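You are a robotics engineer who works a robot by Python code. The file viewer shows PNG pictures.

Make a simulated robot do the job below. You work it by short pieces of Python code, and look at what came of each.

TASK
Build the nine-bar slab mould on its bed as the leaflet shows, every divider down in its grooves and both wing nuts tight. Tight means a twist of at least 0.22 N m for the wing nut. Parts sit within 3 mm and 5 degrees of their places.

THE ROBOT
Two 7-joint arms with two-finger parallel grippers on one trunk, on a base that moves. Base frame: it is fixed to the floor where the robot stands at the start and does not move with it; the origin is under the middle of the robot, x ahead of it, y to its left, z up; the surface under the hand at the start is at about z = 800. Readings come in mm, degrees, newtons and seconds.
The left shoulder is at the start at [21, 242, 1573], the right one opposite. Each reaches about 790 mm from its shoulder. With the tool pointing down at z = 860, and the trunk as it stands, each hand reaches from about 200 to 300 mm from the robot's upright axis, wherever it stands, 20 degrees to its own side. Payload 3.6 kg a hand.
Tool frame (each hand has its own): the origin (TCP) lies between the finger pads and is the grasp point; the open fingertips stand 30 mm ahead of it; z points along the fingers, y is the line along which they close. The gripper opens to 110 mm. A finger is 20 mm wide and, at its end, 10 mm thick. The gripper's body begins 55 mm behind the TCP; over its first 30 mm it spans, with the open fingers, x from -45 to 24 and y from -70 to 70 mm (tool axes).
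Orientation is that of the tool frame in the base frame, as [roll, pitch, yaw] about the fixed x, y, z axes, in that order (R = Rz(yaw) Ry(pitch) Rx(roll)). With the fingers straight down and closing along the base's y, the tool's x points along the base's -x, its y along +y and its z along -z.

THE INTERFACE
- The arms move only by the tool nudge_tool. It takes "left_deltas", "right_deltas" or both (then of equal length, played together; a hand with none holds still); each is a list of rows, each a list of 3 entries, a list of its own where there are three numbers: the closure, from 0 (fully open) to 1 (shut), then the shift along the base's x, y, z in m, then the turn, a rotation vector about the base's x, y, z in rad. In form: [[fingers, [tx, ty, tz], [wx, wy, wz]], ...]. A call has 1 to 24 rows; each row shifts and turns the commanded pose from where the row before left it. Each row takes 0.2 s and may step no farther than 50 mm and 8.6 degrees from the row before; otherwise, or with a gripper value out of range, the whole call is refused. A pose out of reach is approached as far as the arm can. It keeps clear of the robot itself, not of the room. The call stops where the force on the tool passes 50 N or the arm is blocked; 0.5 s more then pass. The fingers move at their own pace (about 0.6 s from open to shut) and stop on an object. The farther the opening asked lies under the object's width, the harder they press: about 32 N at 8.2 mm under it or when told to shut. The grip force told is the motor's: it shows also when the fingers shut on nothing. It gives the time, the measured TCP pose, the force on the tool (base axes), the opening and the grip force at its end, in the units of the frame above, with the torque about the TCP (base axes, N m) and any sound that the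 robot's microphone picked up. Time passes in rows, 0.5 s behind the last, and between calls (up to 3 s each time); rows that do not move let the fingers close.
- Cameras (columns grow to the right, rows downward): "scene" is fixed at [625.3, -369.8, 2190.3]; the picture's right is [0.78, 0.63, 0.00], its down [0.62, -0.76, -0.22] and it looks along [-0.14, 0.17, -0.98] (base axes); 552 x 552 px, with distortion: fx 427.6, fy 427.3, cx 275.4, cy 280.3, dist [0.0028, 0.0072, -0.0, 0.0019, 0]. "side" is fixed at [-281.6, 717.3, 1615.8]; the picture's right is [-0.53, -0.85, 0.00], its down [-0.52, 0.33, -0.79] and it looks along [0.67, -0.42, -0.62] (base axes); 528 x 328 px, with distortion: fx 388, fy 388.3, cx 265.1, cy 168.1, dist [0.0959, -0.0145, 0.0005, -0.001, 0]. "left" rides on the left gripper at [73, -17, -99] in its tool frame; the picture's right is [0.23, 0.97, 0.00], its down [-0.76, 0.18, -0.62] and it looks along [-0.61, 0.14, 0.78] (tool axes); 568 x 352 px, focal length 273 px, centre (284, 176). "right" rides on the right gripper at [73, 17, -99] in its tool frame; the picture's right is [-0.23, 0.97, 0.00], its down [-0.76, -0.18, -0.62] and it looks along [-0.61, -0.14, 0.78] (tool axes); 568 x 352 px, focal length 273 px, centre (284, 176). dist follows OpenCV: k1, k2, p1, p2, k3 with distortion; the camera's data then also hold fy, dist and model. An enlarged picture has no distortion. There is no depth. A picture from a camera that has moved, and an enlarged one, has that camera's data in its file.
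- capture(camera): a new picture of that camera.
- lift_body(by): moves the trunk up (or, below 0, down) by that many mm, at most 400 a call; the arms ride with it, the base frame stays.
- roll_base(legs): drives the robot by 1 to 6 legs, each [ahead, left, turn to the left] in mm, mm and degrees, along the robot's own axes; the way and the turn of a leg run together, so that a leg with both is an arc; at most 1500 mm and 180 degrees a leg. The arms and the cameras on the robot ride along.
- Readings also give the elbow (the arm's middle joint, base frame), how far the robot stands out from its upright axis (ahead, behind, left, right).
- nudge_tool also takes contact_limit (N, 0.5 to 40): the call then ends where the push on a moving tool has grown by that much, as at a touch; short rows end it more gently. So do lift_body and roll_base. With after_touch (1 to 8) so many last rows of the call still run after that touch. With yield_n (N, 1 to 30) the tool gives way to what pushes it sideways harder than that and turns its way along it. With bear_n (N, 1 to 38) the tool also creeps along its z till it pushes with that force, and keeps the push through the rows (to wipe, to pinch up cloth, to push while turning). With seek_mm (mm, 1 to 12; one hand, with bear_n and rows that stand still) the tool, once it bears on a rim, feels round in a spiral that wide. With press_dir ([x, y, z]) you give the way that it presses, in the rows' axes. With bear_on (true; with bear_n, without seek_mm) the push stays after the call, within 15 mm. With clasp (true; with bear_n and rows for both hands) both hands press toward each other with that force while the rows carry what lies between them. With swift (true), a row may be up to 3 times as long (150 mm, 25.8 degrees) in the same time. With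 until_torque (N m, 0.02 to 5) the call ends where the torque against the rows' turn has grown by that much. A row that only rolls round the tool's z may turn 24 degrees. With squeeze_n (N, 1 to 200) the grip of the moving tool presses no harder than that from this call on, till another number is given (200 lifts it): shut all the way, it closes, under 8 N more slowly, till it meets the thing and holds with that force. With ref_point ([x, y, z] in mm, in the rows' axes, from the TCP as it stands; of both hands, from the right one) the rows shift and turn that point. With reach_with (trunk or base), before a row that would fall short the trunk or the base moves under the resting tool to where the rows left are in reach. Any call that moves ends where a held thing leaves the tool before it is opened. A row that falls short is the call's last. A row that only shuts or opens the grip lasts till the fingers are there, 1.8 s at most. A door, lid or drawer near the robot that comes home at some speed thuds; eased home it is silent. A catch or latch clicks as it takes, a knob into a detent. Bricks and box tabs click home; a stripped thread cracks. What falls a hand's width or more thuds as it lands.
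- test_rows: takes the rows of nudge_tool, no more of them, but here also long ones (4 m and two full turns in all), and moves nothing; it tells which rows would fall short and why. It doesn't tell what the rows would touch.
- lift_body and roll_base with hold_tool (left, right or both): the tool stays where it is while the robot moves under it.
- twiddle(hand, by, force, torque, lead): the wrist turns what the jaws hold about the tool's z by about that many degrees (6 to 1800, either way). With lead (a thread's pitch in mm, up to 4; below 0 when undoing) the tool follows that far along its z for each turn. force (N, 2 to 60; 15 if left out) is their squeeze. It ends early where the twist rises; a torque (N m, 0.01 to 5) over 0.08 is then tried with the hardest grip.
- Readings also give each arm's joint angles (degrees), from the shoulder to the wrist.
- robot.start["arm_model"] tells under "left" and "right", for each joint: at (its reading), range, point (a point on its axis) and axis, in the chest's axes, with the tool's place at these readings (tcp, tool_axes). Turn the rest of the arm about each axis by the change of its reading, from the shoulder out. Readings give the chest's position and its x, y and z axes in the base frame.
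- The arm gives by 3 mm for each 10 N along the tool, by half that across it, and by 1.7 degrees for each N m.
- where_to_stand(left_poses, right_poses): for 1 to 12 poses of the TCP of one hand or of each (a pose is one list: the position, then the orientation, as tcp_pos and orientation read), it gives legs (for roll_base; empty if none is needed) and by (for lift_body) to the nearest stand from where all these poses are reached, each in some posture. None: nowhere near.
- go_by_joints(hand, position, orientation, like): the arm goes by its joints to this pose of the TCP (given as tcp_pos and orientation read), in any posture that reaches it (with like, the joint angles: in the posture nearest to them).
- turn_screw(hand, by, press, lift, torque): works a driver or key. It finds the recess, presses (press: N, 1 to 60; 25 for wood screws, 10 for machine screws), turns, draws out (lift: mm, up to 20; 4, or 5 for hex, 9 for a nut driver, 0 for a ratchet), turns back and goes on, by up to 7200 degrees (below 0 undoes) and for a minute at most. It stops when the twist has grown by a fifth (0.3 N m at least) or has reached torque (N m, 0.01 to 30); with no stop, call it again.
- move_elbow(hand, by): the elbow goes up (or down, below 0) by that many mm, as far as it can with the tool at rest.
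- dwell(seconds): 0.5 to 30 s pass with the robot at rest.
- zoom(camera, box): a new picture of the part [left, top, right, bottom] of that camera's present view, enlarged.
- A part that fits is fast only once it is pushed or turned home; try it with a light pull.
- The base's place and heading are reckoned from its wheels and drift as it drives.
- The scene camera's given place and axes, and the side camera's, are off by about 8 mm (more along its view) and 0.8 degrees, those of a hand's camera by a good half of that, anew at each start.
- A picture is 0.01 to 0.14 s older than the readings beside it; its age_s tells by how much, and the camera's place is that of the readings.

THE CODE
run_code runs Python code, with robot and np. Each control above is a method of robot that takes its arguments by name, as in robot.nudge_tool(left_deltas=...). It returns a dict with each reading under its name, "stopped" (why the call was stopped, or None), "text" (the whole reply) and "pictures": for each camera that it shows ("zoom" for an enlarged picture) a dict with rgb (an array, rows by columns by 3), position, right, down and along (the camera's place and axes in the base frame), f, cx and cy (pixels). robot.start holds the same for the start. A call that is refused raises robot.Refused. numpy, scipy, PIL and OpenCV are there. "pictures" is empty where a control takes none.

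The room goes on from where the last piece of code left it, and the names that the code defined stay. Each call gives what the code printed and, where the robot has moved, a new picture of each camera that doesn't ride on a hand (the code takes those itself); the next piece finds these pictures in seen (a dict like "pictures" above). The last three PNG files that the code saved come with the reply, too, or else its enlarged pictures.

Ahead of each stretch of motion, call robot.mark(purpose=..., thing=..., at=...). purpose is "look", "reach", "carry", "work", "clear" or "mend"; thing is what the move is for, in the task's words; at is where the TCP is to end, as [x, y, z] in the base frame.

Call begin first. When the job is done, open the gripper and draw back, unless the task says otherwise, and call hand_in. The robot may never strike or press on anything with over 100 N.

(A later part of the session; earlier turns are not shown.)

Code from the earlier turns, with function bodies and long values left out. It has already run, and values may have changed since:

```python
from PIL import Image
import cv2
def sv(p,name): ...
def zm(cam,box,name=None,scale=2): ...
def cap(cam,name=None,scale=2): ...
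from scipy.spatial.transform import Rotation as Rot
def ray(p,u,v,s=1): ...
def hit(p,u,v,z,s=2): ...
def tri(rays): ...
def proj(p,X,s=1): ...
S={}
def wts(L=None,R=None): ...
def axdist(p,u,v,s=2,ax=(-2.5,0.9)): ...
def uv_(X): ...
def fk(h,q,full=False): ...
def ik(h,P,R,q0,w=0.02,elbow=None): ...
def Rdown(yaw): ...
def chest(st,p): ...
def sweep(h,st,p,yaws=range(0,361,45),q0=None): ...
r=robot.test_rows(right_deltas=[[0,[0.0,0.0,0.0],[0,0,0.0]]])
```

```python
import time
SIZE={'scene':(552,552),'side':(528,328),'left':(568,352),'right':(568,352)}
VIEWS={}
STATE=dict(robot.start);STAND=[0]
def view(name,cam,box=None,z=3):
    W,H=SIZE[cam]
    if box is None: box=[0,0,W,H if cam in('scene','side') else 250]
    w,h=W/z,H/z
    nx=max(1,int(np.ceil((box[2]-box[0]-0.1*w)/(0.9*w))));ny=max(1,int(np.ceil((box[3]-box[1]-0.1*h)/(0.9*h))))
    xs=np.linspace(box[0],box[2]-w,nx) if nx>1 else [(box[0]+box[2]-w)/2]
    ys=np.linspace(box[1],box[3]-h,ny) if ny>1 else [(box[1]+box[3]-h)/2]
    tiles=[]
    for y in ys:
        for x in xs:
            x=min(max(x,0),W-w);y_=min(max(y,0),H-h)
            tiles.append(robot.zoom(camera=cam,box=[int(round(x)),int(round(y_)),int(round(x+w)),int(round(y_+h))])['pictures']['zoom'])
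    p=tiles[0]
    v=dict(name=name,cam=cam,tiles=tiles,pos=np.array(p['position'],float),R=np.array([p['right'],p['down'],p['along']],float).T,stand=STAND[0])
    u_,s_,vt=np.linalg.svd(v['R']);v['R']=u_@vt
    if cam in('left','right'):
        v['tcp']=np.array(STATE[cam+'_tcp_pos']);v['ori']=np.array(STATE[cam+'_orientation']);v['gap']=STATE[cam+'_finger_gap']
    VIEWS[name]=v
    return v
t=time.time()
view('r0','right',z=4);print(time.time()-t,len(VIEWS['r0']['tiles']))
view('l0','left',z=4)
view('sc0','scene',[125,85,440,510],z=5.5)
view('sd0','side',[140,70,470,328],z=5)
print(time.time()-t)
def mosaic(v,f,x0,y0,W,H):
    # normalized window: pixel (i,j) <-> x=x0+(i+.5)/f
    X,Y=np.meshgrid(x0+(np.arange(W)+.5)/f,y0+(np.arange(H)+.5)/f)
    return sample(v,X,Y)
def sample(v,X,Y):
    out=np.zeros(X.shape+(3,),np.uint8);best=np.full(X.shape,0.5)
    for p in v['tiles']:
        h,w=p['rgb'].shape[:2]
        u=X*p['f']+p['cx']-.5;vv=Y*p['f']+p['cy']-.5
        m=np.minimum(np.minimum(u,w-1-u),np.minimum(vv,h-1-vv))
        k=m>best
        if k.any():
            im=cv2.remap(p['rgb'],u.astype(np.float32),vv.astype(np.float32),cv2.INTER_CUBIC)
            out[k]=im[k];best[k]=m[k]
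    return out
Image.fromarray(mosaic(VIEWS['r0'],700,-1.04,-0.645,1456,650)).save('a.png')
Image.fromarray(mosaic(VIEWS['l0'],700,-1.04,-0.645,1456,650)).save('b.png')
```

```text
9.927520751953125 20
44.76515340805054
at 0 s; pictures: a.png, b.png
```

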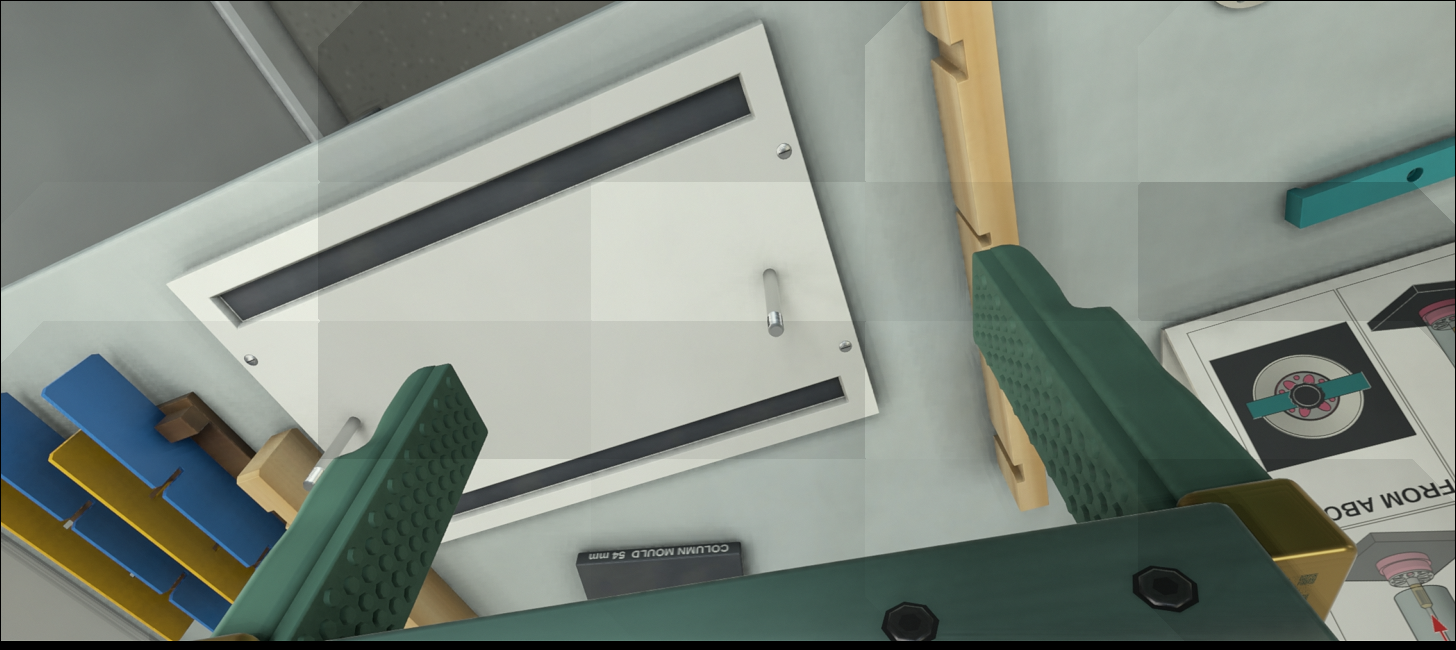

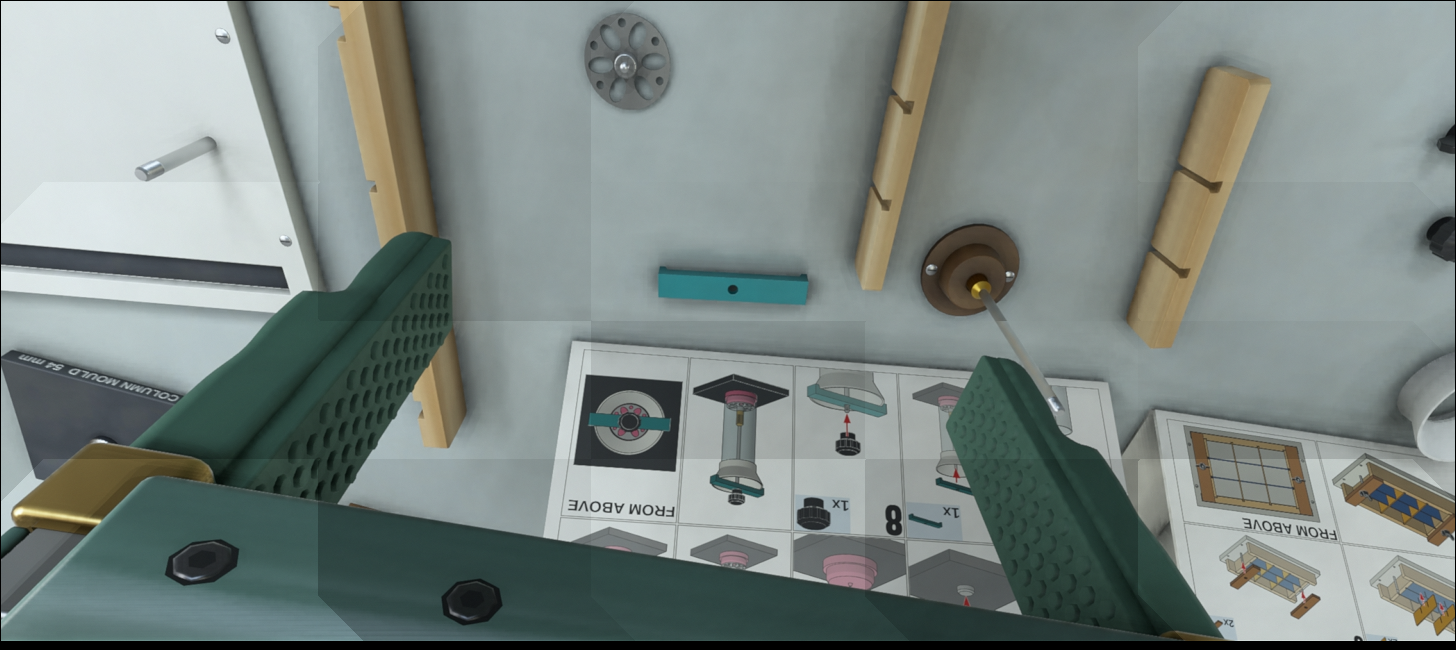

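```python
src = r'''
import numpy as np, cv2
from scipy.spatial.transform import Rotation as Rot
from scipy.optimize import least_squares
PAR={};PRI={}
def par(n,v,s):
    PAR[n]=np.atleast_1d(np.array(v,float)).copy();PRI[n]=(PAR[n].copy(),np.ones_like(PAR[n])*s)
def rv(deg): return cv2.Rodrigues(np.radians(np.array(deg,float)))[0]
def Rz(d):
    a=np.radians(d);c,s=np.cos(a),np.sin(a);return np.array([[c,-s,0],[s,c,0],[0,0,1.]])
def orth(M):
    u,s,vt=np.linalg.svd(M);return u@vt
NOM={'right':(np.array([73,17,-99.]),orth(np.array([[-0.2277,0.9737,0],[-0.7613,-0.1782,-0.6234],[-0.6071,-0.1418,0.7818]]).T)),
     'left':(np.array([73,-17,-99.]),orth(np.array([[0.2277,0.9737,0],[-0.7613,0.1782,-0.6234],[-0.6071,0.1418,0.7818]]).T))}
STC={0:np.zeros(3)}
def stand_fix(k,t,R,P=None):
    P=P or PAR
    if k==0: return t,R
    d=P['stand%d'%k];Q=Rz(d[2]);c=STC[k]
    return Q@(t-c)+c+[d[0],d[1],0],Q@R
def rep_tool(v):
    t0,R0=NOM[v['cam']];R=v['R']@R0.T
    return v['pos']-R@t0,R
def toolpose(v,P=None):
    P=P or PAR
    t,R=v.get('tool') or rep_tool(v)
    d=P.get('v_'+v['name'])
    if d is not None: t=t+d[:3];R=rv(d[3:])@R
    return stand_fix(v['stand'],t,R,P)
def campose(v,P=None):
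    P=P or PAR
    d=P['c_'+v['cam']]
    if v['cam'] in('scene','side'): return v['pos']+d[:3],rv(d[3:])@v['R']
    t,R=toolpose(v,P);t0,R0=NOM[v['cam']]
    return t+R@(t0+d[:3]),R@rv(d[3:])@R0
def pj(v,X,P=None,cp=None):
    t,R=cp or campose(v,P);Y=(np.atleast_2d(X)-t)@R
    return Y[:,:2]/Y[:,2:]
def vray(v,xy):
    t,R=campose(v);d=R@np.array([xy[0],xy[1],1.]);return t,d/np.linalg.norm(d)
def vhit(v,xy,z):
    o,d=vray(v,xy);return o+d*(z-o[2])/d[2]
OBS=[]   # dict(view,fn(P,v)->Nx3,xy Nx2,n Nx2 or None,sig,deps,tag)
def vdeps(v):
    d=['c_'+v['cam']]
    if v['cam'] in('left','right'):
        d+=['v_'+v['name']]+(['stand%d'%v['stand']] if v['stand'] else [])
    return d
def ores(o,P):
    e=pj(o['view'],o['fn'](P,o['view']),P)-o['xy']
    return (e.ravel() if o['n'] is None else (e*o['n']).sum(1))/o['sig']
EXTRA=[]  # dict(fn(P)->res,deps)
def solve(free=None,obs=None,iters=8,verbose=False,extra=True):
    obs=OBS if obs is None else obs
    free=list(PAR) if free is None else [f for f in free if f in PAR]
    idx={};n=0
    for f in free: idx[f]=n;n+=len(PAR[f])
    terms=[(lambda P,o=o:ores(o,P),[d for d in dict.fromkeys(o['deps']+vdeps(o['view'])) if d in idx],o.get('w',1.)) for o in obs]
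    if extra: terms+=[(e['fn'],[d for d in e['deps'] if d in idx],1.) for e in EXTRA]
    terms=[t for t in terms if t[1]]
    for it in range(iters):
        H=np.zeros((n,n));g=np.zeros(n)
        for f in free:
            m,s=PRI[f];i=np.arange(len(m))+idx[f];H[i,i]+=1/s**2;g[i]+=(PAR[f]-m)/s**2
        for fn,deps,w0 in terms:
            r=fn(PAR);J=[];I=[]
            for d in deps:
                for k in range(len(PAR[d])):
                    if PRI[d][1][k]<1e-5: continue
                    PAR[d][k]+=1e-4;J.append((fn(PAR)-r)/1e-4);PAR[d][k]-=1e-4;I.append(idx[d]+k)
            if not I: continue
            J=np.array(J).T;w=w0/(1+(r/(2.5 if it>=min(2,iters-2) else 30))**2)
            H[np.ix_(I,I)]+=J.T@(J*w[:,None]);g[I]+=J.T@(w*r)
        dx=-np.linalg.solve(H,g)
        for f in free: PAR[f]+=dx[idx[f]:idx[f]+len(PAR[f])]
        if np.abs(dx).max()<2e-3 and it>2: break
    sd=np.sqrt(np.diag(np.linalg.inv(H)))
    return {f:sd[idx[f]:idx[f]+len(PAR[f])] for f in free}
def profile(v,xy,n,half,step,tl=3):
    # colour profile across an edge, from one tile, averaged along the edge
    best=None;bm=1
    for p in v['tiles']:
        h,w=p['rgb'].shape[:2];u=xy[0]*p['f']+p['cx']-.5;vv=xy[1]*p['f']+p['cy']-.5
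        m=min(u,w-1-u,vv,h-1-vv)-half*p['f']-tl
        if m>bm: bm=m;best=p
    if best is None: return None,None
    p=best;s=np.arange(-half,half+step/2,step);tt=np.arange(-tl,tl+1)/p['f']
    G=xy[None,None]+s[:,None,None]*n+tt[None,:,None]*np.array([-n[1],n[0]])
    if 'lin' not in p: p['lin']=None
    im=cv2.remap(p['rgb'],(G[...,0]*p['f']+p['cx']-.5).astype(np.float32),(G[...,1]*p['f']+p['cy']-.5).astype(np.float32),cv2.INTER_LINEAR)
    return s,im.astype(float).mean(1)
def find_edge(v,xy,n,half,pol=0,thr=3.,ok=None):
    f=v['tiles'][0]['f'];step=.5/f
    s,c=profile(v,xy,n,half+5/f,step)
    if s is None: return None
    from scipy.ndimage import gaussian_filter1d
    d=gaussian_filter1d(c,2.0,axis=0,order=1)*2
    g=np.linalg.norm(d,axis=1)/1.732 if pol==0 else pol*d.mean(1)
    k=np.where(np.abs(s)<=half)[0];i=k[np.argmax(g[k])]
    if g[i]<thr or i in(k[0],k[-1]): return None
    if ok is not None and not ok(c[max(i-8,0)],c[min(i+8,len(s)-1)]): return None
    den=g[i-1]-2*g[i]+g[i+1];o=.5*(g[i-1]-g[i+1])/den if den<0 else 0
    return xy+n*(s[i]+o*step)
def add_edge(v,seg,deps,tag,win=1.5,N=14,inside=None,pol=0,ok=None,thr=3.,sig=0.12,minn=4,obs=None,trim=0.06):
    # seg(P,v)->2x3 ends; inside: a 3D point on the side that the normal points away from
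    obs=OBS if obs is None else obs
    A=seg(PAR,v);cp=campose(v);ts=np.linspace(trim,1-trim,N)
    X=A[0]+ts[:,None]*(A[1]-A[0]);dep=(X-cp[0])@cp[1][:,2]
    if (dep<20).any():
        ts=ts[dep>20];X=X[dep>20];dep=dep[dep>20]
        if len(ts)<minn: return 0
    q=pj(v,X,cp=cp);t=q[-1]-q[0];t/=np.linalg.norm(t);n=np.array([-t[1],t[0]])
    if inside is not None and (pj(v,X[len(X)//2]+inside,cp=cp)[0]-q[len(X)//2])@n>0: n=-n
    M=[];T=[];D=[]
    for k in range(len(ts)):
        if masked(v,q[k],X[k]): continue
        m=find_edge(v,q[k],n,win/dep[k],pol,thr,ok)
        if m is not None: M.append(m);T.append(ts[k]);D.append(dep[k])
    if len(M)<minn: return 0
    M=np.array(M);T=np.array(T);D=np.array(D);f=v['tiles'][0]['f']
    # keep the points on one straight line
    a=M@t;b=M@n;best=np.zeros(len(M),bool)
    for i in range(len(M)):
        for j in range(i+1,len(M)):
            if abs(a[j]-a[i])<1e-6: continue
            k=np.abs(b-b[i]-(b[j]-b[i])/(a[j]-a[i])*(a-a[i]))<0.7/f
            if k.sum()>best.sum(): best=k
    if best.sum()<max(minn,0.4*len(M)): return 0
    M,T,D=M[best],T[best],D[best]
    def fn(P,v,T=T):
        A=seg(P,v);return A[0]+T[:,None]*(A[1]-A[0])
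    obs.append(dict(view=v,fn=fn,xy=M,n=np.tile(n,(len(M),1)),sig=np.hypot(sig/D,0.35/f),deps=list(deps),tag=tag,w=min(1,4/len(M)),D=D))
    return len(M)
def masked(v,q,X): return False
'''
open('geo.py','w').write(src);exec(src)
par('c_scene',np.zeros(6),np.array([8,8,12,.6,.6,.6]));par('c_side',np.zeros(6),np.array([8,8,8,.6,.6,.6]))
par('c_left',np.zeros(6),np.array([3,3,3,.4,.4,.4]));par('c_right',np.zeros(6),np.array([3,3,3,.4,.4,.4]))
for n in('r0','l0'): par('v_'+n,np.zeros(6),np.array([1,1,1,.1,.1,.1]))
par('bed',[482,-439,812,8.3],np.array([20,20,10,3]))
par('bedd',[115,180,73,92,158,148,64,60,172,2],10) # W/2,L/2,g_in,g_out,Lg/2,stud v,stud h,screw u,screw v,screw h
PRI['bedd'][1][9]=1
par('pad',[10,30,0],np.array([.5,.3,.3]))
def bedX(P,a): 
    b=P['bed'];return np.atleast_2d(a)@Rz(b[3]).T+b[:3]
def bedpt(P,k):
    W,L,gi,go,Lg,sv,sh,su,sw,hh=P['bedd'];su_=1 if k[1]=='F' else -1;sv_=1 if k[2]=='L' else -1
    return bedX(P,{'c':[su_*W,sv_*L,0],'i':[su_*gi,sv_*Lg,0],'o':[su_*go,sv_*Lg,0],'s':[su_*su,sv_*sw,hh],'t':[0,sv_*sv,sh]}[k[0]])
def addpt(v,fn,xy,sig,deps,tag): OBS.append(dict(view=v,fn=fn,xy=np.array([xy],float),n=None,sig=sig,deps=deps,tag=tag))
def nz(p,u,v,s=2): return [(u/s-p['cx'])/p['f'],(v/s-p['cy'])/p['f']]
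def mz(u,v): return [-1.04+u/700,-0.645+v/700]
clk={'r0':(mz,1.5/700,dict(cNL=(763,21),cNR=(166,283),cFL=(879,412),oNL=(740,73),iNL=(752,113),oNR=(209,296),iNR=(238,327),iFL=(840,375),oFL=(848,400),sNL=(784,151),sFL=(845,346),sNR=(251,359),tNL=(776,328))),
'l0':(mz,1.5/700,dict(sNL=(222,36),sFL=(286,240),tNL=(141,174),iFL=(282,266),oFL=(290,293))),
'sc0':(lambda u,v:nz(S['bed'],u,v),1/S['bed']['f'],dict(cFL=(958,287),cNR=(66,730),cFR=(529,1023),oNL=(520,70),iNL=(559,93),oNR=(117,715),iNR=(158,741),iFL=(869,277),oFL=(909,301),iFR=(475,940),oFR=(517,967),sNL=(607,99),sFL=(839,236),sNR=(184,783),sFR=(424,935),tNL=(681,205),tNR=(314,809))),
'sd0':(lambda u,v:nz(S['sideb'],u,v),1/S['sideb']['f'],dict(cFL=(376,401),cNL=(713,580),cFR=(718,214),oFL=(415,400),iFL=(443,416),iNL=(676,538),oNL=(708,555),sFL=(461,434),sNL=(636,525),sFR=(783,248),tNL=(598,366)))}
for n,(fz,sg,d) in clk.items():
    for k,uv in d.items(): addpt(VIEWS[n],lambda P,v,k=k:bedpt(P,k),fz(*uv),sg,['bed','bedd'],'click_'+k)
def toolX(P,v,a):
    t,R=toolpose(v,P);return np.atleast_2d(a)@R.T+t
def padpt(P,v,sx,sy,dz=0): return toolX(P,v,[sx*P['pad'][0],sy*(v['gap']/2+P['pad'][2]),P['pad'][1]+dz])
for n,d in {'r0':{(1,-1):(451,364),(-1,-1):(488,431),(1,1):(973,249),(-1,1):(974,340)},'l0':{(1,-1):(451,240),(-1,-1):(451,321),(1,1):(985,356),(-1,1):(946,428)}}.items():
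    for k,uv in d.items(): addpt(VIEWS[n],lambda P,v,k=k:padpt(P,v,*k),mz(*uv),2.5/700,['pad'],'click_pad')
# free landmarks
def addlm(name,X0,d):
    par(name,X0,50)
    for n,xy in d.items(): addpt(VIEWS[n],lambda P,v,name=name:P[name][None],xy,1.2/700 if n[0] in'lr' else 1/1500,[name],'lm')
addlm('teal',[480,0,812],{'r0':mz(1415,174),'l0':mz(733,289),'sc0':nz(S['ends'],533,957),'sd0':nz(S['sideb'],87,640)})
addlm('flower',[350,-40,812],{'l0':mz(625,66),'sc0':nz(S['ends'],172,953)})
addlm('bs1',[430,170,805],{'l0':mz(931,269),'sc0':nz(S['ends'],637,674)})
addlm('bs2',[430,220,805],{'l0':mz(1010,276),'sc0':nz(S['ends'],702,568)})
addlm('rodtop',[430,200,970],{'l0':mz(1059,407),'sc0':nz(S['ends'],729,453)})
sd_=solve()
for k in PAR: print(k,PAR[k],sd_[k])
for o in OBS:
    r=ores(o,PAR)
    if np.abs(r).max()>2: print(o['view']['name'],o['tag'],r)
```

```text
c_scene [ 1.9   4.93  3.84  0.06 -0.15 -0.65] [5.98 4.92 5.23 0.21 0.25 0.17]
c_side [ 4.   -3.57 -0.31  0.05  0.03  0.03] [5.28 5.37 4.85 0.17 0.23 0.19]
c_left [-1.43  2.22 -0.62  0.25  0.2   0.  ] [0.76 0.71 0.94 0.21 0.24 0.18]
c_right [ 0.22  3.29 -0.5  -0.24 -0.11 -0.23] [0.81 0.62 0.97 0.17 0.27 0.18]
v_r0 [ 0.6  -0.08 -0.53  0.01 -0.01  0.01] [0.93 0.95 0.9  0.1  0.1  0.1 ]
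v_l0 [-0.72  0.02  0.48 -0.    0.02 -0.03] [0.93 0.94 0.9  0.1  0.1  0.1 ]
bed [ 483.95 -432.67  815.19    7.85] [1.84 1.71 2.48 0.17]
bedd [115.6  177.55  79.8  100.14 160.88 141.53  64.89  59.74 169.51   1.55] [0.66 1.   0.5  0.58 0.88 0.86 0.94 0.4  0.94 0.54]
pad [ 9.68 30.02  0.  ] [0.21 0.3  0.28]
teal [487.89  44.24 812.19] [1.94 1.66 2.53]
flower [366.08 -49.87 810.36] [1.58 1.31 3.49]
bs1 [444.7  177.86 803.26] [2.11 2.55 4.28]
bs2 [437.24 235.66 801.81] [2.17 3.01 4.51]
rodtop [440.17 207.29 971.08] [2.05 2.57 3.03]
l0 click_pad [0.45 2.8 ]
at 0 s; pictures: none, as the robot has not moved
```

```python
def drop(name,prefix):
    OBS[:]=[o for o in OBS if not(o['view']['name']==name and o['tag'].startswith(prefix))]
def bedseg(a,b): return lambda P,v: np.vstack([bedpt(P,a),bedpt(P,b)])
def bed_edges(v,win=1.5,grooves='NF',outline=True,N=24):
    drop(v['name'],'bed_');c=campose(v)[0];Rb=Rz(PAR['bed'][3]);cnt={}
    bright=lambda a,b: a.mean()>110 and a.mean()>b.mean()+8
    if outline:
      for a,b,ins in [('cNL','cNR',[1,0,0]),('cFL','cFR',[-1,0,0]),('cNL','cFL',[0,-1,0]),('cNR','cFR',[0,1,0])]:
        cnt[a+b]=add_edge(v,bedseg(a,b),['bed','bedd'],'bed_'+a+b,win,N,Rb@ins,pol=-1,ok=bright,thr=2.5)
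    for g in grooves:
        s=1 if g=='F' else -1
        for a,b,ins in [('i%sL'%g,'i%sR'%g,[-s,0,0]),('o%sL'%g,'o%sR'%g,[s,0,0]),('i%sL'%g,'o%sL'%g,[0,1,0]),('i%sR'%g,'o%sR'%g,[0,-1,0])]:
            ins=Rb@ins;X=bedpt(PAR,a)[0]
            if (c-X)@ins>0.02*(c-X)[2]:
                cnt[a+b]=add_edge(v,bedseg(a,b),['bed','bedd'],'bed_'+a+b,win,N if a[2]!=b[2] else 6,ins,pol=-1,ok=lambda a,b:a.mean()>120 and b.mean()<120,thr=8,trim=.03 if a[2]!=b[2] else .2)
    return cnt
def report(names=None,prefix=''):
    for n in (names or VIEWS):
        L=[(o['tag'],ores(o,PAR)*o['sig']*o['D']) for o in OBS if o['view']['name']==n and o['n'] is not None and o['tag'].startswith(prefix)]
        if L: print(n,' '.join('%s %.2f/%.2f(%d)'%(t,r.mean(),r.std(),len(r)) for t,r in L))
def rect(v,c,yaw,z,hu,hv,res=.25,lines=(),name=None,grid=0):
    # view of plane z seen from above: picture up = +u (ahead), picture left = +v
    a=np.arange(hu,-hu,-res)-res/2;b=np.arange(hv,-hv,-res)-res/2
    B,A=np.meshgrid(b,a);Q=Rz(yaw)
    X=np.stack([A,B,0*A],-1).reshape(-1,3)@Q.T+[c[0],c[1],z]
    q=pj(v,X);im=sample(v,q[:,0].reshape(A.shape),q[:,1].reshape(A.shape)).copy()
    def px(Y):
        Y=np.atleast_2d(Y);o=campose(v)[0];Y=o+(Y-o)*((z-o[2])/(Y[:,2:]-o[2]));Y=(Y-[c[0],c[1],z])@Q
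        return np.stack([(hv-Y[:,1])/res-.5,(hu-Y[:,0])/res-.5],-1)
    for L in lines: cv2.polylines(im,[np.round(px(L)*16).astype(np.int32)],False,(255,0,0),1,cv2.LINE_AA,4)
    if grid:
        for t in np.arange(-(hv//grid)*grid,hv+.1,grid):
            x=int((hv-t)/res);cv2.line(im,(x,0),(x,8),(255,255,0));cv2.putText(im,'%d'%t,(x-8,20),0,.35,(255,255,0))
        for t in np.arange(-(hu//grid)*grid,hu+.1,grid):
            y=int((hu-t)/res);cv2.line(im,(0,y),(8,y),(255,255,0));cv2.putText(im,'%d'%t,(10,y+4),0,.35,(255,255,0))
    if name: Image.fromarray(im).save(name)
    return im
def bedlines():
    g=lambda ks:np.vstack([bedpt(PAR,k) for k in ks.split()])
    return [g('cNL cNR cFR cFL cNL'),g('iNL iNR oNR oNL iNL'),g('iFL iFR oFR oFL iFL')]+[np.vstack([bedpt(PAR,k),bedpt(PAR,k)-[0,0,PAR['bedd'][6]]]) for k in('tNL','tNR')]
for w in(1.5,1.0):
    for n in('r0','l0','sc0','sd0'): bed_edges(VIEWS[n],w)
    sd_=solve()
for k in list(PAR)[:9]: print(k,PAR[k],sd_[k])
report()
b=PAR['bed']
rect(VIEWS['sc0'],b,b[3],b[2],130,190,.3,bedlines(),'a.png',20);rect(VIEWS['r0'],b,b[3],b[2],130,190,.3,bedlines(),'b.png',20)
rect(VIEWS['sc0'],[487,-173],8.3+90,848,25,175,.25,(),'c.png',10);
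```

```text
c_scene [ 5.2   6.5   4.05 -0.01 -0.06 -0.55] [5.3  4.16 4.65 0.17 0.21 0.15]
c_side [ 4.92 -7.12 -5.29 -0.04 -0.13  0.08] [3.54 4.78 2.75 0.05 0.07 0.15]
c_left [-0.98  2.79 -0.35  0.38  0.01  0.16] [0.65 0.63 0.91 0.18 0.16 0.16]
c_right [ 0.55  3.18 -0.53 -0.24 -0.22 -0.3 ] [0.61 0.48 0.92 0.11 0.13 0.16]
v_r0 [ 0.52 -0.44 -0.22  0.   -0.02  0.02] [0.89 0.93 0.86 0.1  0.1  0.1 ]
v_l0 [-0.71  0.42  0.23 -0.01  0.01 -0.05] [0.88 0.93 0.86 0.1  0.1  0.1 ]
bed [ 485.23 -433.26  816.4     7.95] [1.53 1.46 2.22 0.15]
bedd [115.86 177.59  79.53 100.52 160.39 141.49  64.07  59.88 169.58   1.1 ] [0.53 0.82 0.37 0.46 0.76 0.77 0.86 0.38 0.83 0.47]
pad [ 9.71 30.01 -0.  ] [0.21 0.3  0.28]
r0 bed_cNLcNR 0.10/0.05(24) bed_cFLcFR -0.07/0.04(23) bed_cNLcFL -0.36/0.02(24) bed_cNRcFR -0.03/0.05(14) bed_oNLoNR 0.02/0.04(24) bed_iNLoNL -0.17/0.03(6) bed_iFLiFR 0.09/0.03(21) bed_iFLoFL -0.13/0.16(6)
l0 bed_cFLcFR -0.15/0.08(14) bed_cNLcFL 0.29/0.25(18) bed_iFLiFR 0.10/0.09(13) bed_iFLoFL 0.19/0.02(5)
sc0 bed_cNLcNR 0.21/0.05(24) bed_cFLcFR -0.10/0.04(24) bed_cNLcFL 0.08/0.03(24) bed_cNRcFR 0.01/0.04(24) bed_iNLiNR -0.31/0.04(24)
sd0 bed_cNLcNR -0.06/0.02(12) bed_cFLcFR -0.08/0.06(24) bed_cNLcFL 0.43/0.07(23) bed_cNRcFR -0.01/0.03(6) bed_oNLoNR -0.01/0.02(13) bed_iNLoNL 0.10/0.06(5) bed_iFLiFR 0.09/0.07(24) bed_iFLoFL 0.26/0.05(4)
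at 0 s; pictures: a.png, b.png, c.png
```

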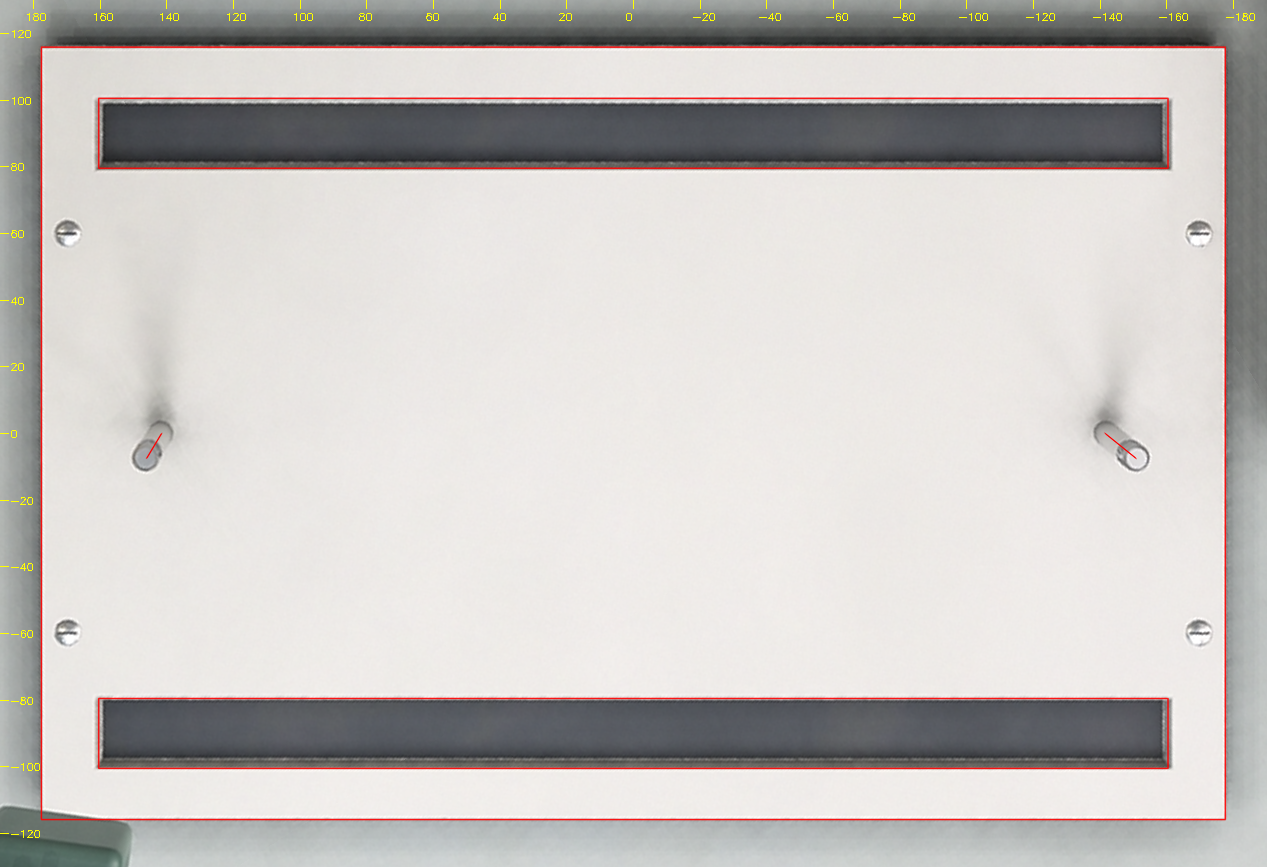

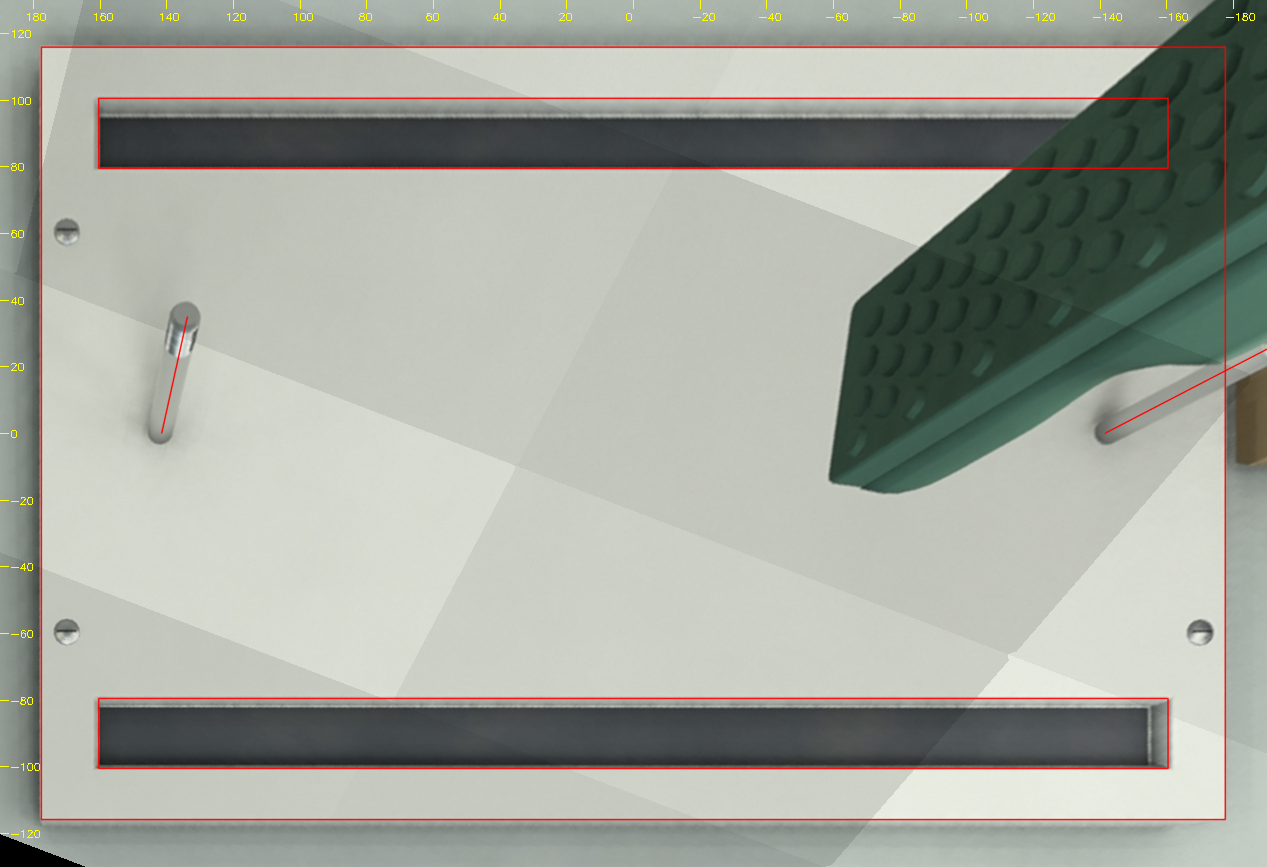

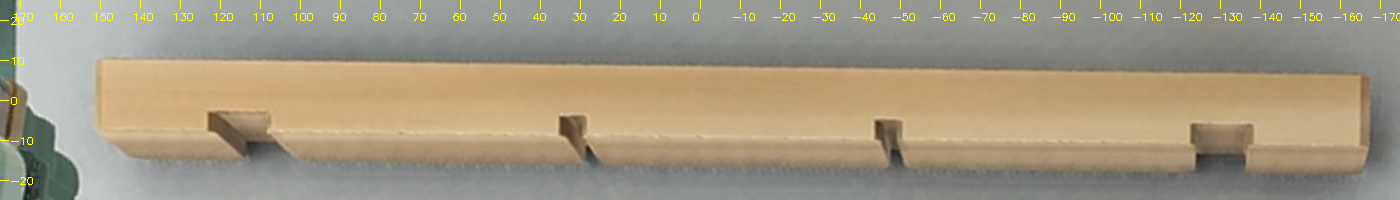

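```python
ims=[rect(VIEWS['sc0'],[666,-616],8.3+90,848,25,175,.25,(),None,10),
rect(VIEWS['sc0'],[372,110],9+90,842,25,175,.25,(),None,10),
rect(VIEWS['sc0'],[368,310],18+90,842,25,175,.25,(),None,10),
rect(VIEWS['l0'],[372,110],9+90,842,25,175,.25,(),None,10),
rect(VIEWS['l0'],[368,310],18+90,842,25,175,.25,(),None,10),
rect(VIEWS['l0'],[487,-173],8.3+90,848,25,175,.25,(),None,10),
rect(VIEWS['r0'],[487,-173],8.3+90,848,25,175,.25,(),None,10)]
Image.fromarray(np.vstack(ims)).save('a.png')
```

```text
at 0 s; pictures: a.png
```

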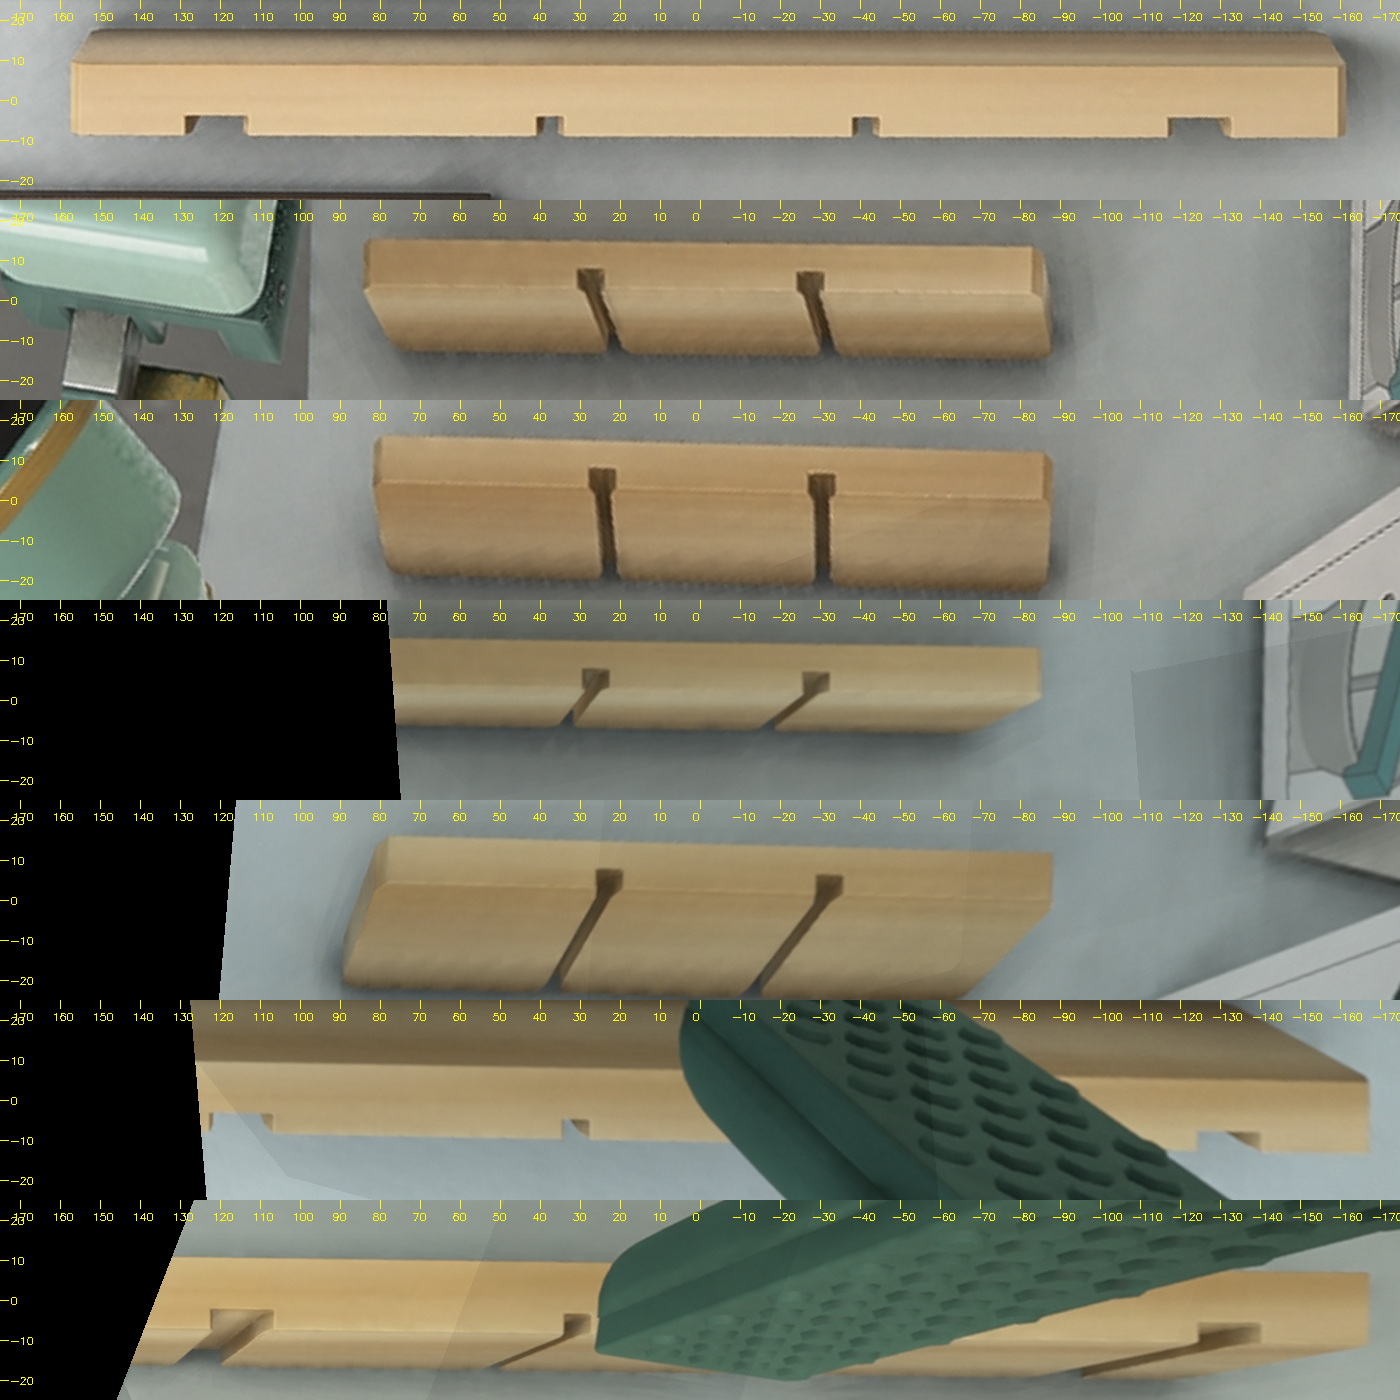

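```python
par('long',[159,9,39.3,3.2,123,7.7,4.7],.5)  # half length, half thick, narrow notch pos, half w, wide pos, half w, depth
par('end',[85,6,27.5,3.2,0,0,4.7],.5)
def boardX(P,v,name,a):
    b=P[name];X=np.atleast_2d(a)@(rv([b[3],b[4],0])@Rz(b[5])).T+b[:3]
    return toolX(P,v,X*[1,-1,-1]) if name.startswith('h_') else X   # h_: in tool frame turned so that z is up
def board_segs(d):
    L,t,n1,w1,n2,w2,dp=d;segs={}
    notch=[(-n1,w1),(n1,w1)] if n2<10 else [(-n2,w2),(-n1,w1),(n1,w1),(n2,w2)]
    segs['back0']=([-L+4,t,0],[0,t,0],[0,-1,0]);segs['back1']=([0,t,0],[L-4,t,0],[0,-1,0])
    xs=[-L+4]+[x for c,w in notch for x in(c-w-1,c+w+1)]+[L-4]
    for i in range(0,len(xs),2): segs['front%d'%(i//2)]=([xs[i],-t,0],[xs[i+1],-t,0],[0,1,0])
    for i,(c,w) in enumerate(notch):
        segs['nf%d'%i]=([c-w,-t+dp,0],[c+w,-t+dp,0],[0,1,0])
        segs['na%d'%i]=([c-w,-t,0],[c-w,-t+dp,0],[-1,0,0]);segs['nb%d'%i]=([c+w,-t,0],[c+w,-t+dp,0],[1,0,0])
    return segs
def wood(c): return c[0]>c[2]*1.25 and c[0]>c[1]*1.04 and c[0]>70
def board_edges(v,name,kind,win=1.2,only=None,obs=None):
    if obs is None: drop(v['name'],name+':')
    cnt={}
    o=boardX(PAR,v,name,[0,0,0])[0]
    for k,(a,b,ins) in board_segs(PAR[kind]).items():
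        if only and not any(k.startswith(x) for x in only): continue
        ins=boardX(PAR,v,name,ins)[0]-o;short=k[0]=='n'
        seg=lambda P,v,k=k:boardX(P,v,name,board_segs(P[kind])[k][:2])
        hidden=(campose(v)[0]-seg(PAR,v).mean(0))@ins>0   # silhouette edge
        if not short and not hidden: continue
        ok=(lambda a,b: wood(a) and not wood(b)) if not short else (lambda a,b: wood(a))
        cnt[k]=add_edge(v,seg,[name,kind],name+':'+k,win,5 if short else 14,ins,ok=ok,thr=2.0,trim=.25 if short else .04,sig=.2 if short else .12,minn=3 if short else 4,obs=obs)
    return cnt
def boardlines(name,kind,v=None): return [boardX(PAR,v,name,s[:2]) for s in board_segs(PAR[kind]).values()]
PS=np.array([5,5,3,1e-6,1e-6,2])
def frompic(c,yaw,uo,vo,z,dy): return list(np.array(c)+(Rz(yaw)@[uo,vo,0])[:2])+[z,0,0,yaw-90+dy]
par('wA',frompic([487,-173],98.3,-.5,-7.8,849,-.78),PS);par('wB',frompic([666,-616],98.3,0,-2,849,-.1),PS)
par('e1',frompic([372,110],99,8.5,-.5,841,-.6),PS);par('e2',frompic([368,310],108,8,-3.2,841,-1.4),PS)
for w in(2,1.2,.9):
    for n,bs in {'sc0':['wA','wB','e1','e2'],'l0':['wA','e1','e2'],'r0':['wA'],'sd0':['wA','e1','e2']}.items():
        for b in bs: board_edges(VIEWS[n],b,'long' if b[0]=='w' else 'end',w,only=['back','front'] if n=='sd0' else None)
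    sd_=solve(iters=5)
for k in PAR: print(k,PAR[k],sd_[k])
ims=[rect(VIEWS[n],PAR[b],PAR[b][5]+90,PAR[b][2],20,175,.25,boardlines(b,'long' if b[0]=='w' else 'end'),None,10) for n,b in[('sc0','wA'),('l0','wA'),('r0','wA'),('sc0','wB'),('sc0','e2'),('l0','e2'),('l0','e1')]]
Image.fromarray(np.vstack(ims)).save('a.png')
```

```text
c_scene [ 5.09  4.78  5.92  0.06 -0.09 -0.55] [2.89 2.23 2.64 0.09 0.11 0.13]
c_side [ 3.18 -5.85 -7.74 -0.05 -0.22  0.08] [2.73 2.67 2.13 0.04 0.05 0.14]
c_left [-1.5   2.33 -0.54  0.27  0.2   0.02] [0.54 0.45 0.84 0.11 0.11 0.15]
c_right [ 0.51  3.16 -0.1  -0.24 -0.26 -0.29] [0.55 0.45 0.83 0.11 0.11 0.15]
v_r0 [ 0.22 -0.34 -0.94  0.   -0.02  0.02] [0.8  0.78 0.77 0.1  0.1  0.09]
v_l0 [-0.42  0.25  0.64 -0.    0.02 -0.04] [0.79 0.77 0.79 0.1  0.1  0.09]
bed [ 485.56 -433.4   814.72    7.96] [1.11 1.03 1.12 0.13]
bedd [116.11 177.94  79.76 100.7  160.73 141.79  64.36  60.01 169.91   1.15] [0.26 0.41 0.2  0.24 0.38 0.52 0.82 0.3  0.48 0.47]
pad [ 9.67 30.03 -0.04] [0.21 0.29 0.26]
teal [488.13  44.16 812.06] [1.08 1.   1.31]
flower [366.56 -49.78 809.92] [1.   0.95 2.69]
bs1 [445.04 177.95 803.71] [1.33 1.57 2.91]
bs2 [437.54 235.66 802.44] [1.4  1.8  2.99]
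rodtop [440.67 207.63 971.05] [1.33 1.48 1.89]
long [159.     8.91  39.53   3.36 122.99   7.83   5.  ] [0.5  0.05 0.1  0.04 0.27 0.04 0.06]
end [85.    5.81 27.49  3.38  0.    0.    4.71] [0.5  0.18 0.07 0.03 0.5  0.5  0.37]
wA [ 495.12 -172.22  848.47    0.      0.      7.51] [0.88 0.78 1.06 0.   0.   0.13]
wB [ 668.52 -616.01  849.08    0.      0.      8.17] [1.56 1.44 1.55 0.   0.   0.13]
e1 [371.14 119.03 842.73   0.     0.     8.24] [0.98 0.94 1.09 0.   0.   0.14]
e2 [368.69 319.73 842.88   0.     0.    16.52] [1.3  1.26 1.14 0.   0.   0.14]
at 0 s; pictures: a.png
```

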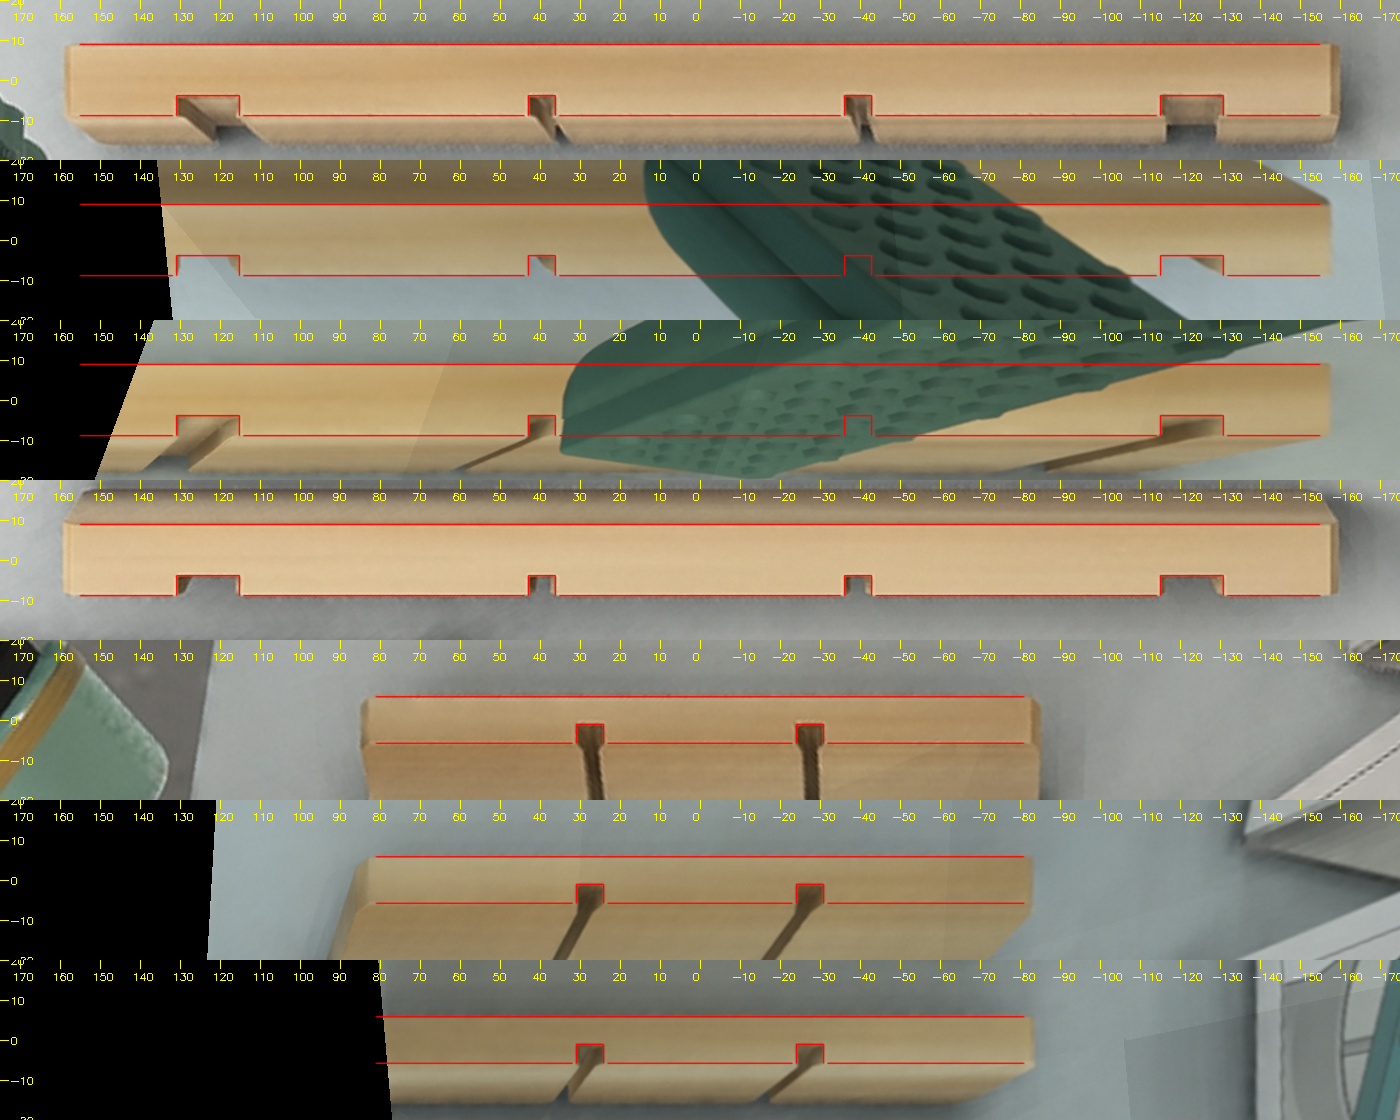

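```python
src2=r'''
def Rof(c): return rv([c[4],c[5],0])@Rdown(c[3])
def plan(c0,wps,vmax=46.,wmax=8.,smooth=True,n=None):
    # c=[x,y,z,yaw,tiltx,tilty,gap]; straight legs with rounded corners, eased at both ends
    W=np.array([c0]+list(wps),float);d=np.diff(W,axis=0)
    cost=np.maximum(np.maximum(np.linalg.norm(d[:,:3],axis=1)/vmax,np.linalg.norm(d[:,3:6],axis=1)/wmax),1e-3)
    s=np.r_[0,np.cumsum(cost)];k=2 if smooth else 0
    m=max(1,int(np.ceil(s[-1]-1e-6))) if n is None else n-k
    T=np.array([np.interp(np.linspace(0,s[-1],m+1),s,W[:,j]) for j in range(7)]).T
    if smooth:
        Tp=np.vstack([T[:1],T[:1],T,T[-1:],T[-1:]]);T=.25*Tp[:-2]+.5*Tp[1:-1]+.25*Tp[2:]
    return T
def torows(T):
    return [[float(np.clip(1-b[6]/110,0,1)),[float(x) for x in (b[:3]-a[:3])/1000],[float(x) for x in Rot.from_matrix(Rof(b)@Rof(a).T).as_rotvec()]] for a,b in zip(T[:-1],T[1:])]
def W_(h,x=None,y=None,z=None,yaw=None,tx=None,ty=None,gap=None,dz=0,base=None):
    c=(CMD[h] if base is None else base).copy()
    for i,a in enumerate((x,y,z,yaw,tx,ty,gap)):
        if a is not None: c[i]=a
    c[2]+=dz;return c
def meas(h,r=None):
    r=r or STATE;R=Rot.from_euler('xyz',r[h+'_orientation'],degrees=True).as_matrix()
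    return vec(np.array(r[h+'_tcp_pos']),R,CMD[h][3],CMD[h][6])
def vec(t,R,yaw0,gap=0):
    z=-R[:,2];ax=np.cross([0,0,1],z);s=np.linalg.norm(ax);tl=ax/s*np.degrees(np.arctan2(s,z[2])) if s>1e-9 else np.zeros(3)
    x=rv(-tl)@R[:,0];yaw=np.degrees(np.arctan2(x[1],x[0]));yaw=yaw0+(yaw-yaw0+180)%360-180
    return np.r_[t,yaw,tl[:2],gap]
LOG=[]
def show(r,hs=('left','right')):
    STATE.update({k:v for k,v in r.items() if k!='pictures'});LOG.append((dict(STATE),{h:CMD[h].copy() for h in CMD}))
    known=('stopped','text','pictures','clock','trunk travel left (down, up)','robot x, y, heading','stands out','chest position','chest axes')
    ex={k:v for k,v in r.items() if k not in known and not k.startswith(('left_','right_'))}
    print('t',r.get('clock'),'stopped:',r['stopped'],ex if ex else '')
    for h in hs:
        if h+'_tcp_pos' in r: print(' ',h,meas(h)[:6],'cmd',CMD[h][:6],'F',r[h+'_force'],'T',r[h+'_torque'],'gap',r[h+'_finger_gap'],'grip',r[h+'_grasp_force'],'\n     q',np.round(r.get(h+'_joint angles',[])),'elbow',r.get(h+'_elbow'))
def go(left=None,right=None,vmax=46.,wmax=8.,smooth=True,hold=0,test=False,**kw):
    w={h:x for h,x in(('left',left),('right',right)) if x is not None}
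    n=max(len(plan(CMD[h],x,vmax,wmax,smooth))-1 for h,x in w.items())
    T={h:plan(CMD[h],x,vmax,wmax,smooth,n) for h,x in w.items()}
    T={h:np.vstack([t]+[t[-1:]]*hold) for h,t in T.items()};n+=hold
    if n>24: raise ValueError('too many rows %d'%n)
    a={h+'_deltas':torows(t) for h,t in T.items()}
    tr=robot.test_rows(**a)['text']
    if test or tr!='every row is in reach':
        print('TEST',n,tr)
        if test or not kw.pop('anyway',False): return None
    kw.pop('anyway',None)
    r=robot.nudge_tool(**a,**kw)
    for h in T: CMD[h]=T[h][-1].copy()
    show(r,tuple(T))
    if r['stopped'] or 'bear_n' in kw or 'yield_n' in kw:
        for h in T: CMD[h]=meas(h)
    return r
def mark(p,t,at): robot.mark(purpose=p,thing=t,at=[float(round(x,1)) for x in at[:3]])
'''
open('mot.py','w').write(src2);exec(src2)
CMD={'left':np.array([349.3,9,1172,180,0,0,110.]),'right':np.array([369,-299.5,1084.5,180,0,0,110.])}
a=PAR['wA'];e=PAR['e2']
mark('reach','long wall and end wall',[a[0],a[1],1084])
r=go(left=[W_('left',e[0],e[1],1084,180+e[5],gap=50)],right=[W_('right',a[0],a[1],1084,180+a[5],gap=56)])
print(r['text'])
```

```text
t 3.0 stopped: None {"left joints allow a turn about the tool's z of": [250.0, -90.0], "right joints allow a turn about the tool's z of": [30.0, -330.0]}
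  left [ 367.    321.5  1083.7   196.7     0.04    0.22] cmd [ 368.69  319.73 1084.    196.52    0.      0.  ] F [0.5, 0.8, 0.0] T [-0.03, 0.01, 0.02] gap 49.9 grip 0.1 
     q [ 35.  52. -70.  91.  79. -79.  79.] elbow [155.0, 469.0, 1399.7]
  right [ 494.9  -172.2  1084.4   187.5     0.07    0.21] cmd [ 495.12 -172.22 1084.    187.51    0.      0.  ] F [0.0, 0.4, -0.3] T [0.01, -0.01, -0.04] gap 56.6 grip 0.2 
     q [ 33. -13.  12.  52. 131. 101. 140.] elbow [212.9, -172.6, 1334.2]
clock: 3.0
left_tcp_pos: [367.0, 321.5, 1083.7]
left_orientation: [179.9, -0.2, -163.3]
left_force: [0.5, 0.8, 0.0]
left_torque: [-0.03, 0.01, 0.02]
left_finger_gap: 49.9
left_grasp_force: 0.1
left_joint angles: [35.4, 51.5, -69.6, 90.6, 78.8, -79.3, 79.2]
left_elbow: [155.0, 469.0, 1399.7]
right_tcp_pos: [494.9, -172.2, 1084.4]
right_orientation: [179.9, -0.2, -172.5]
right_force: [0.0, 0.4, -0.3]
right_torque: [0.01, -0.01, -0.04]
right_finger_gap: 56.6
right_grasp_force: 0.2
right_joint angles: [33.4, -13.4, 12.3, 52.0, 130.9, 100.8, 140.1]
right_elbow: [212.9, -172.6, 1334.2]
left joints allow a turn about the tool's z of: [250.0, -90.0]
right joints allow a turn about the tool's z of: [30.0, -330.0]
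trunk travel left (down, up): [-686.0, 77.0]
robot x, y, heading: [-2.5, 0.9, -0.0]
stands out: [552.0, 278.0, 542.0, 306.0]
chest position: [1.3, 0.2, 1572.6]
chest axes: [[1.0, 0.0, -0.0019], [0.0, 1.0, -0.0001], [0.0019, 0.0001, 1.0]]
at 3 s; pictures: scene, side
```

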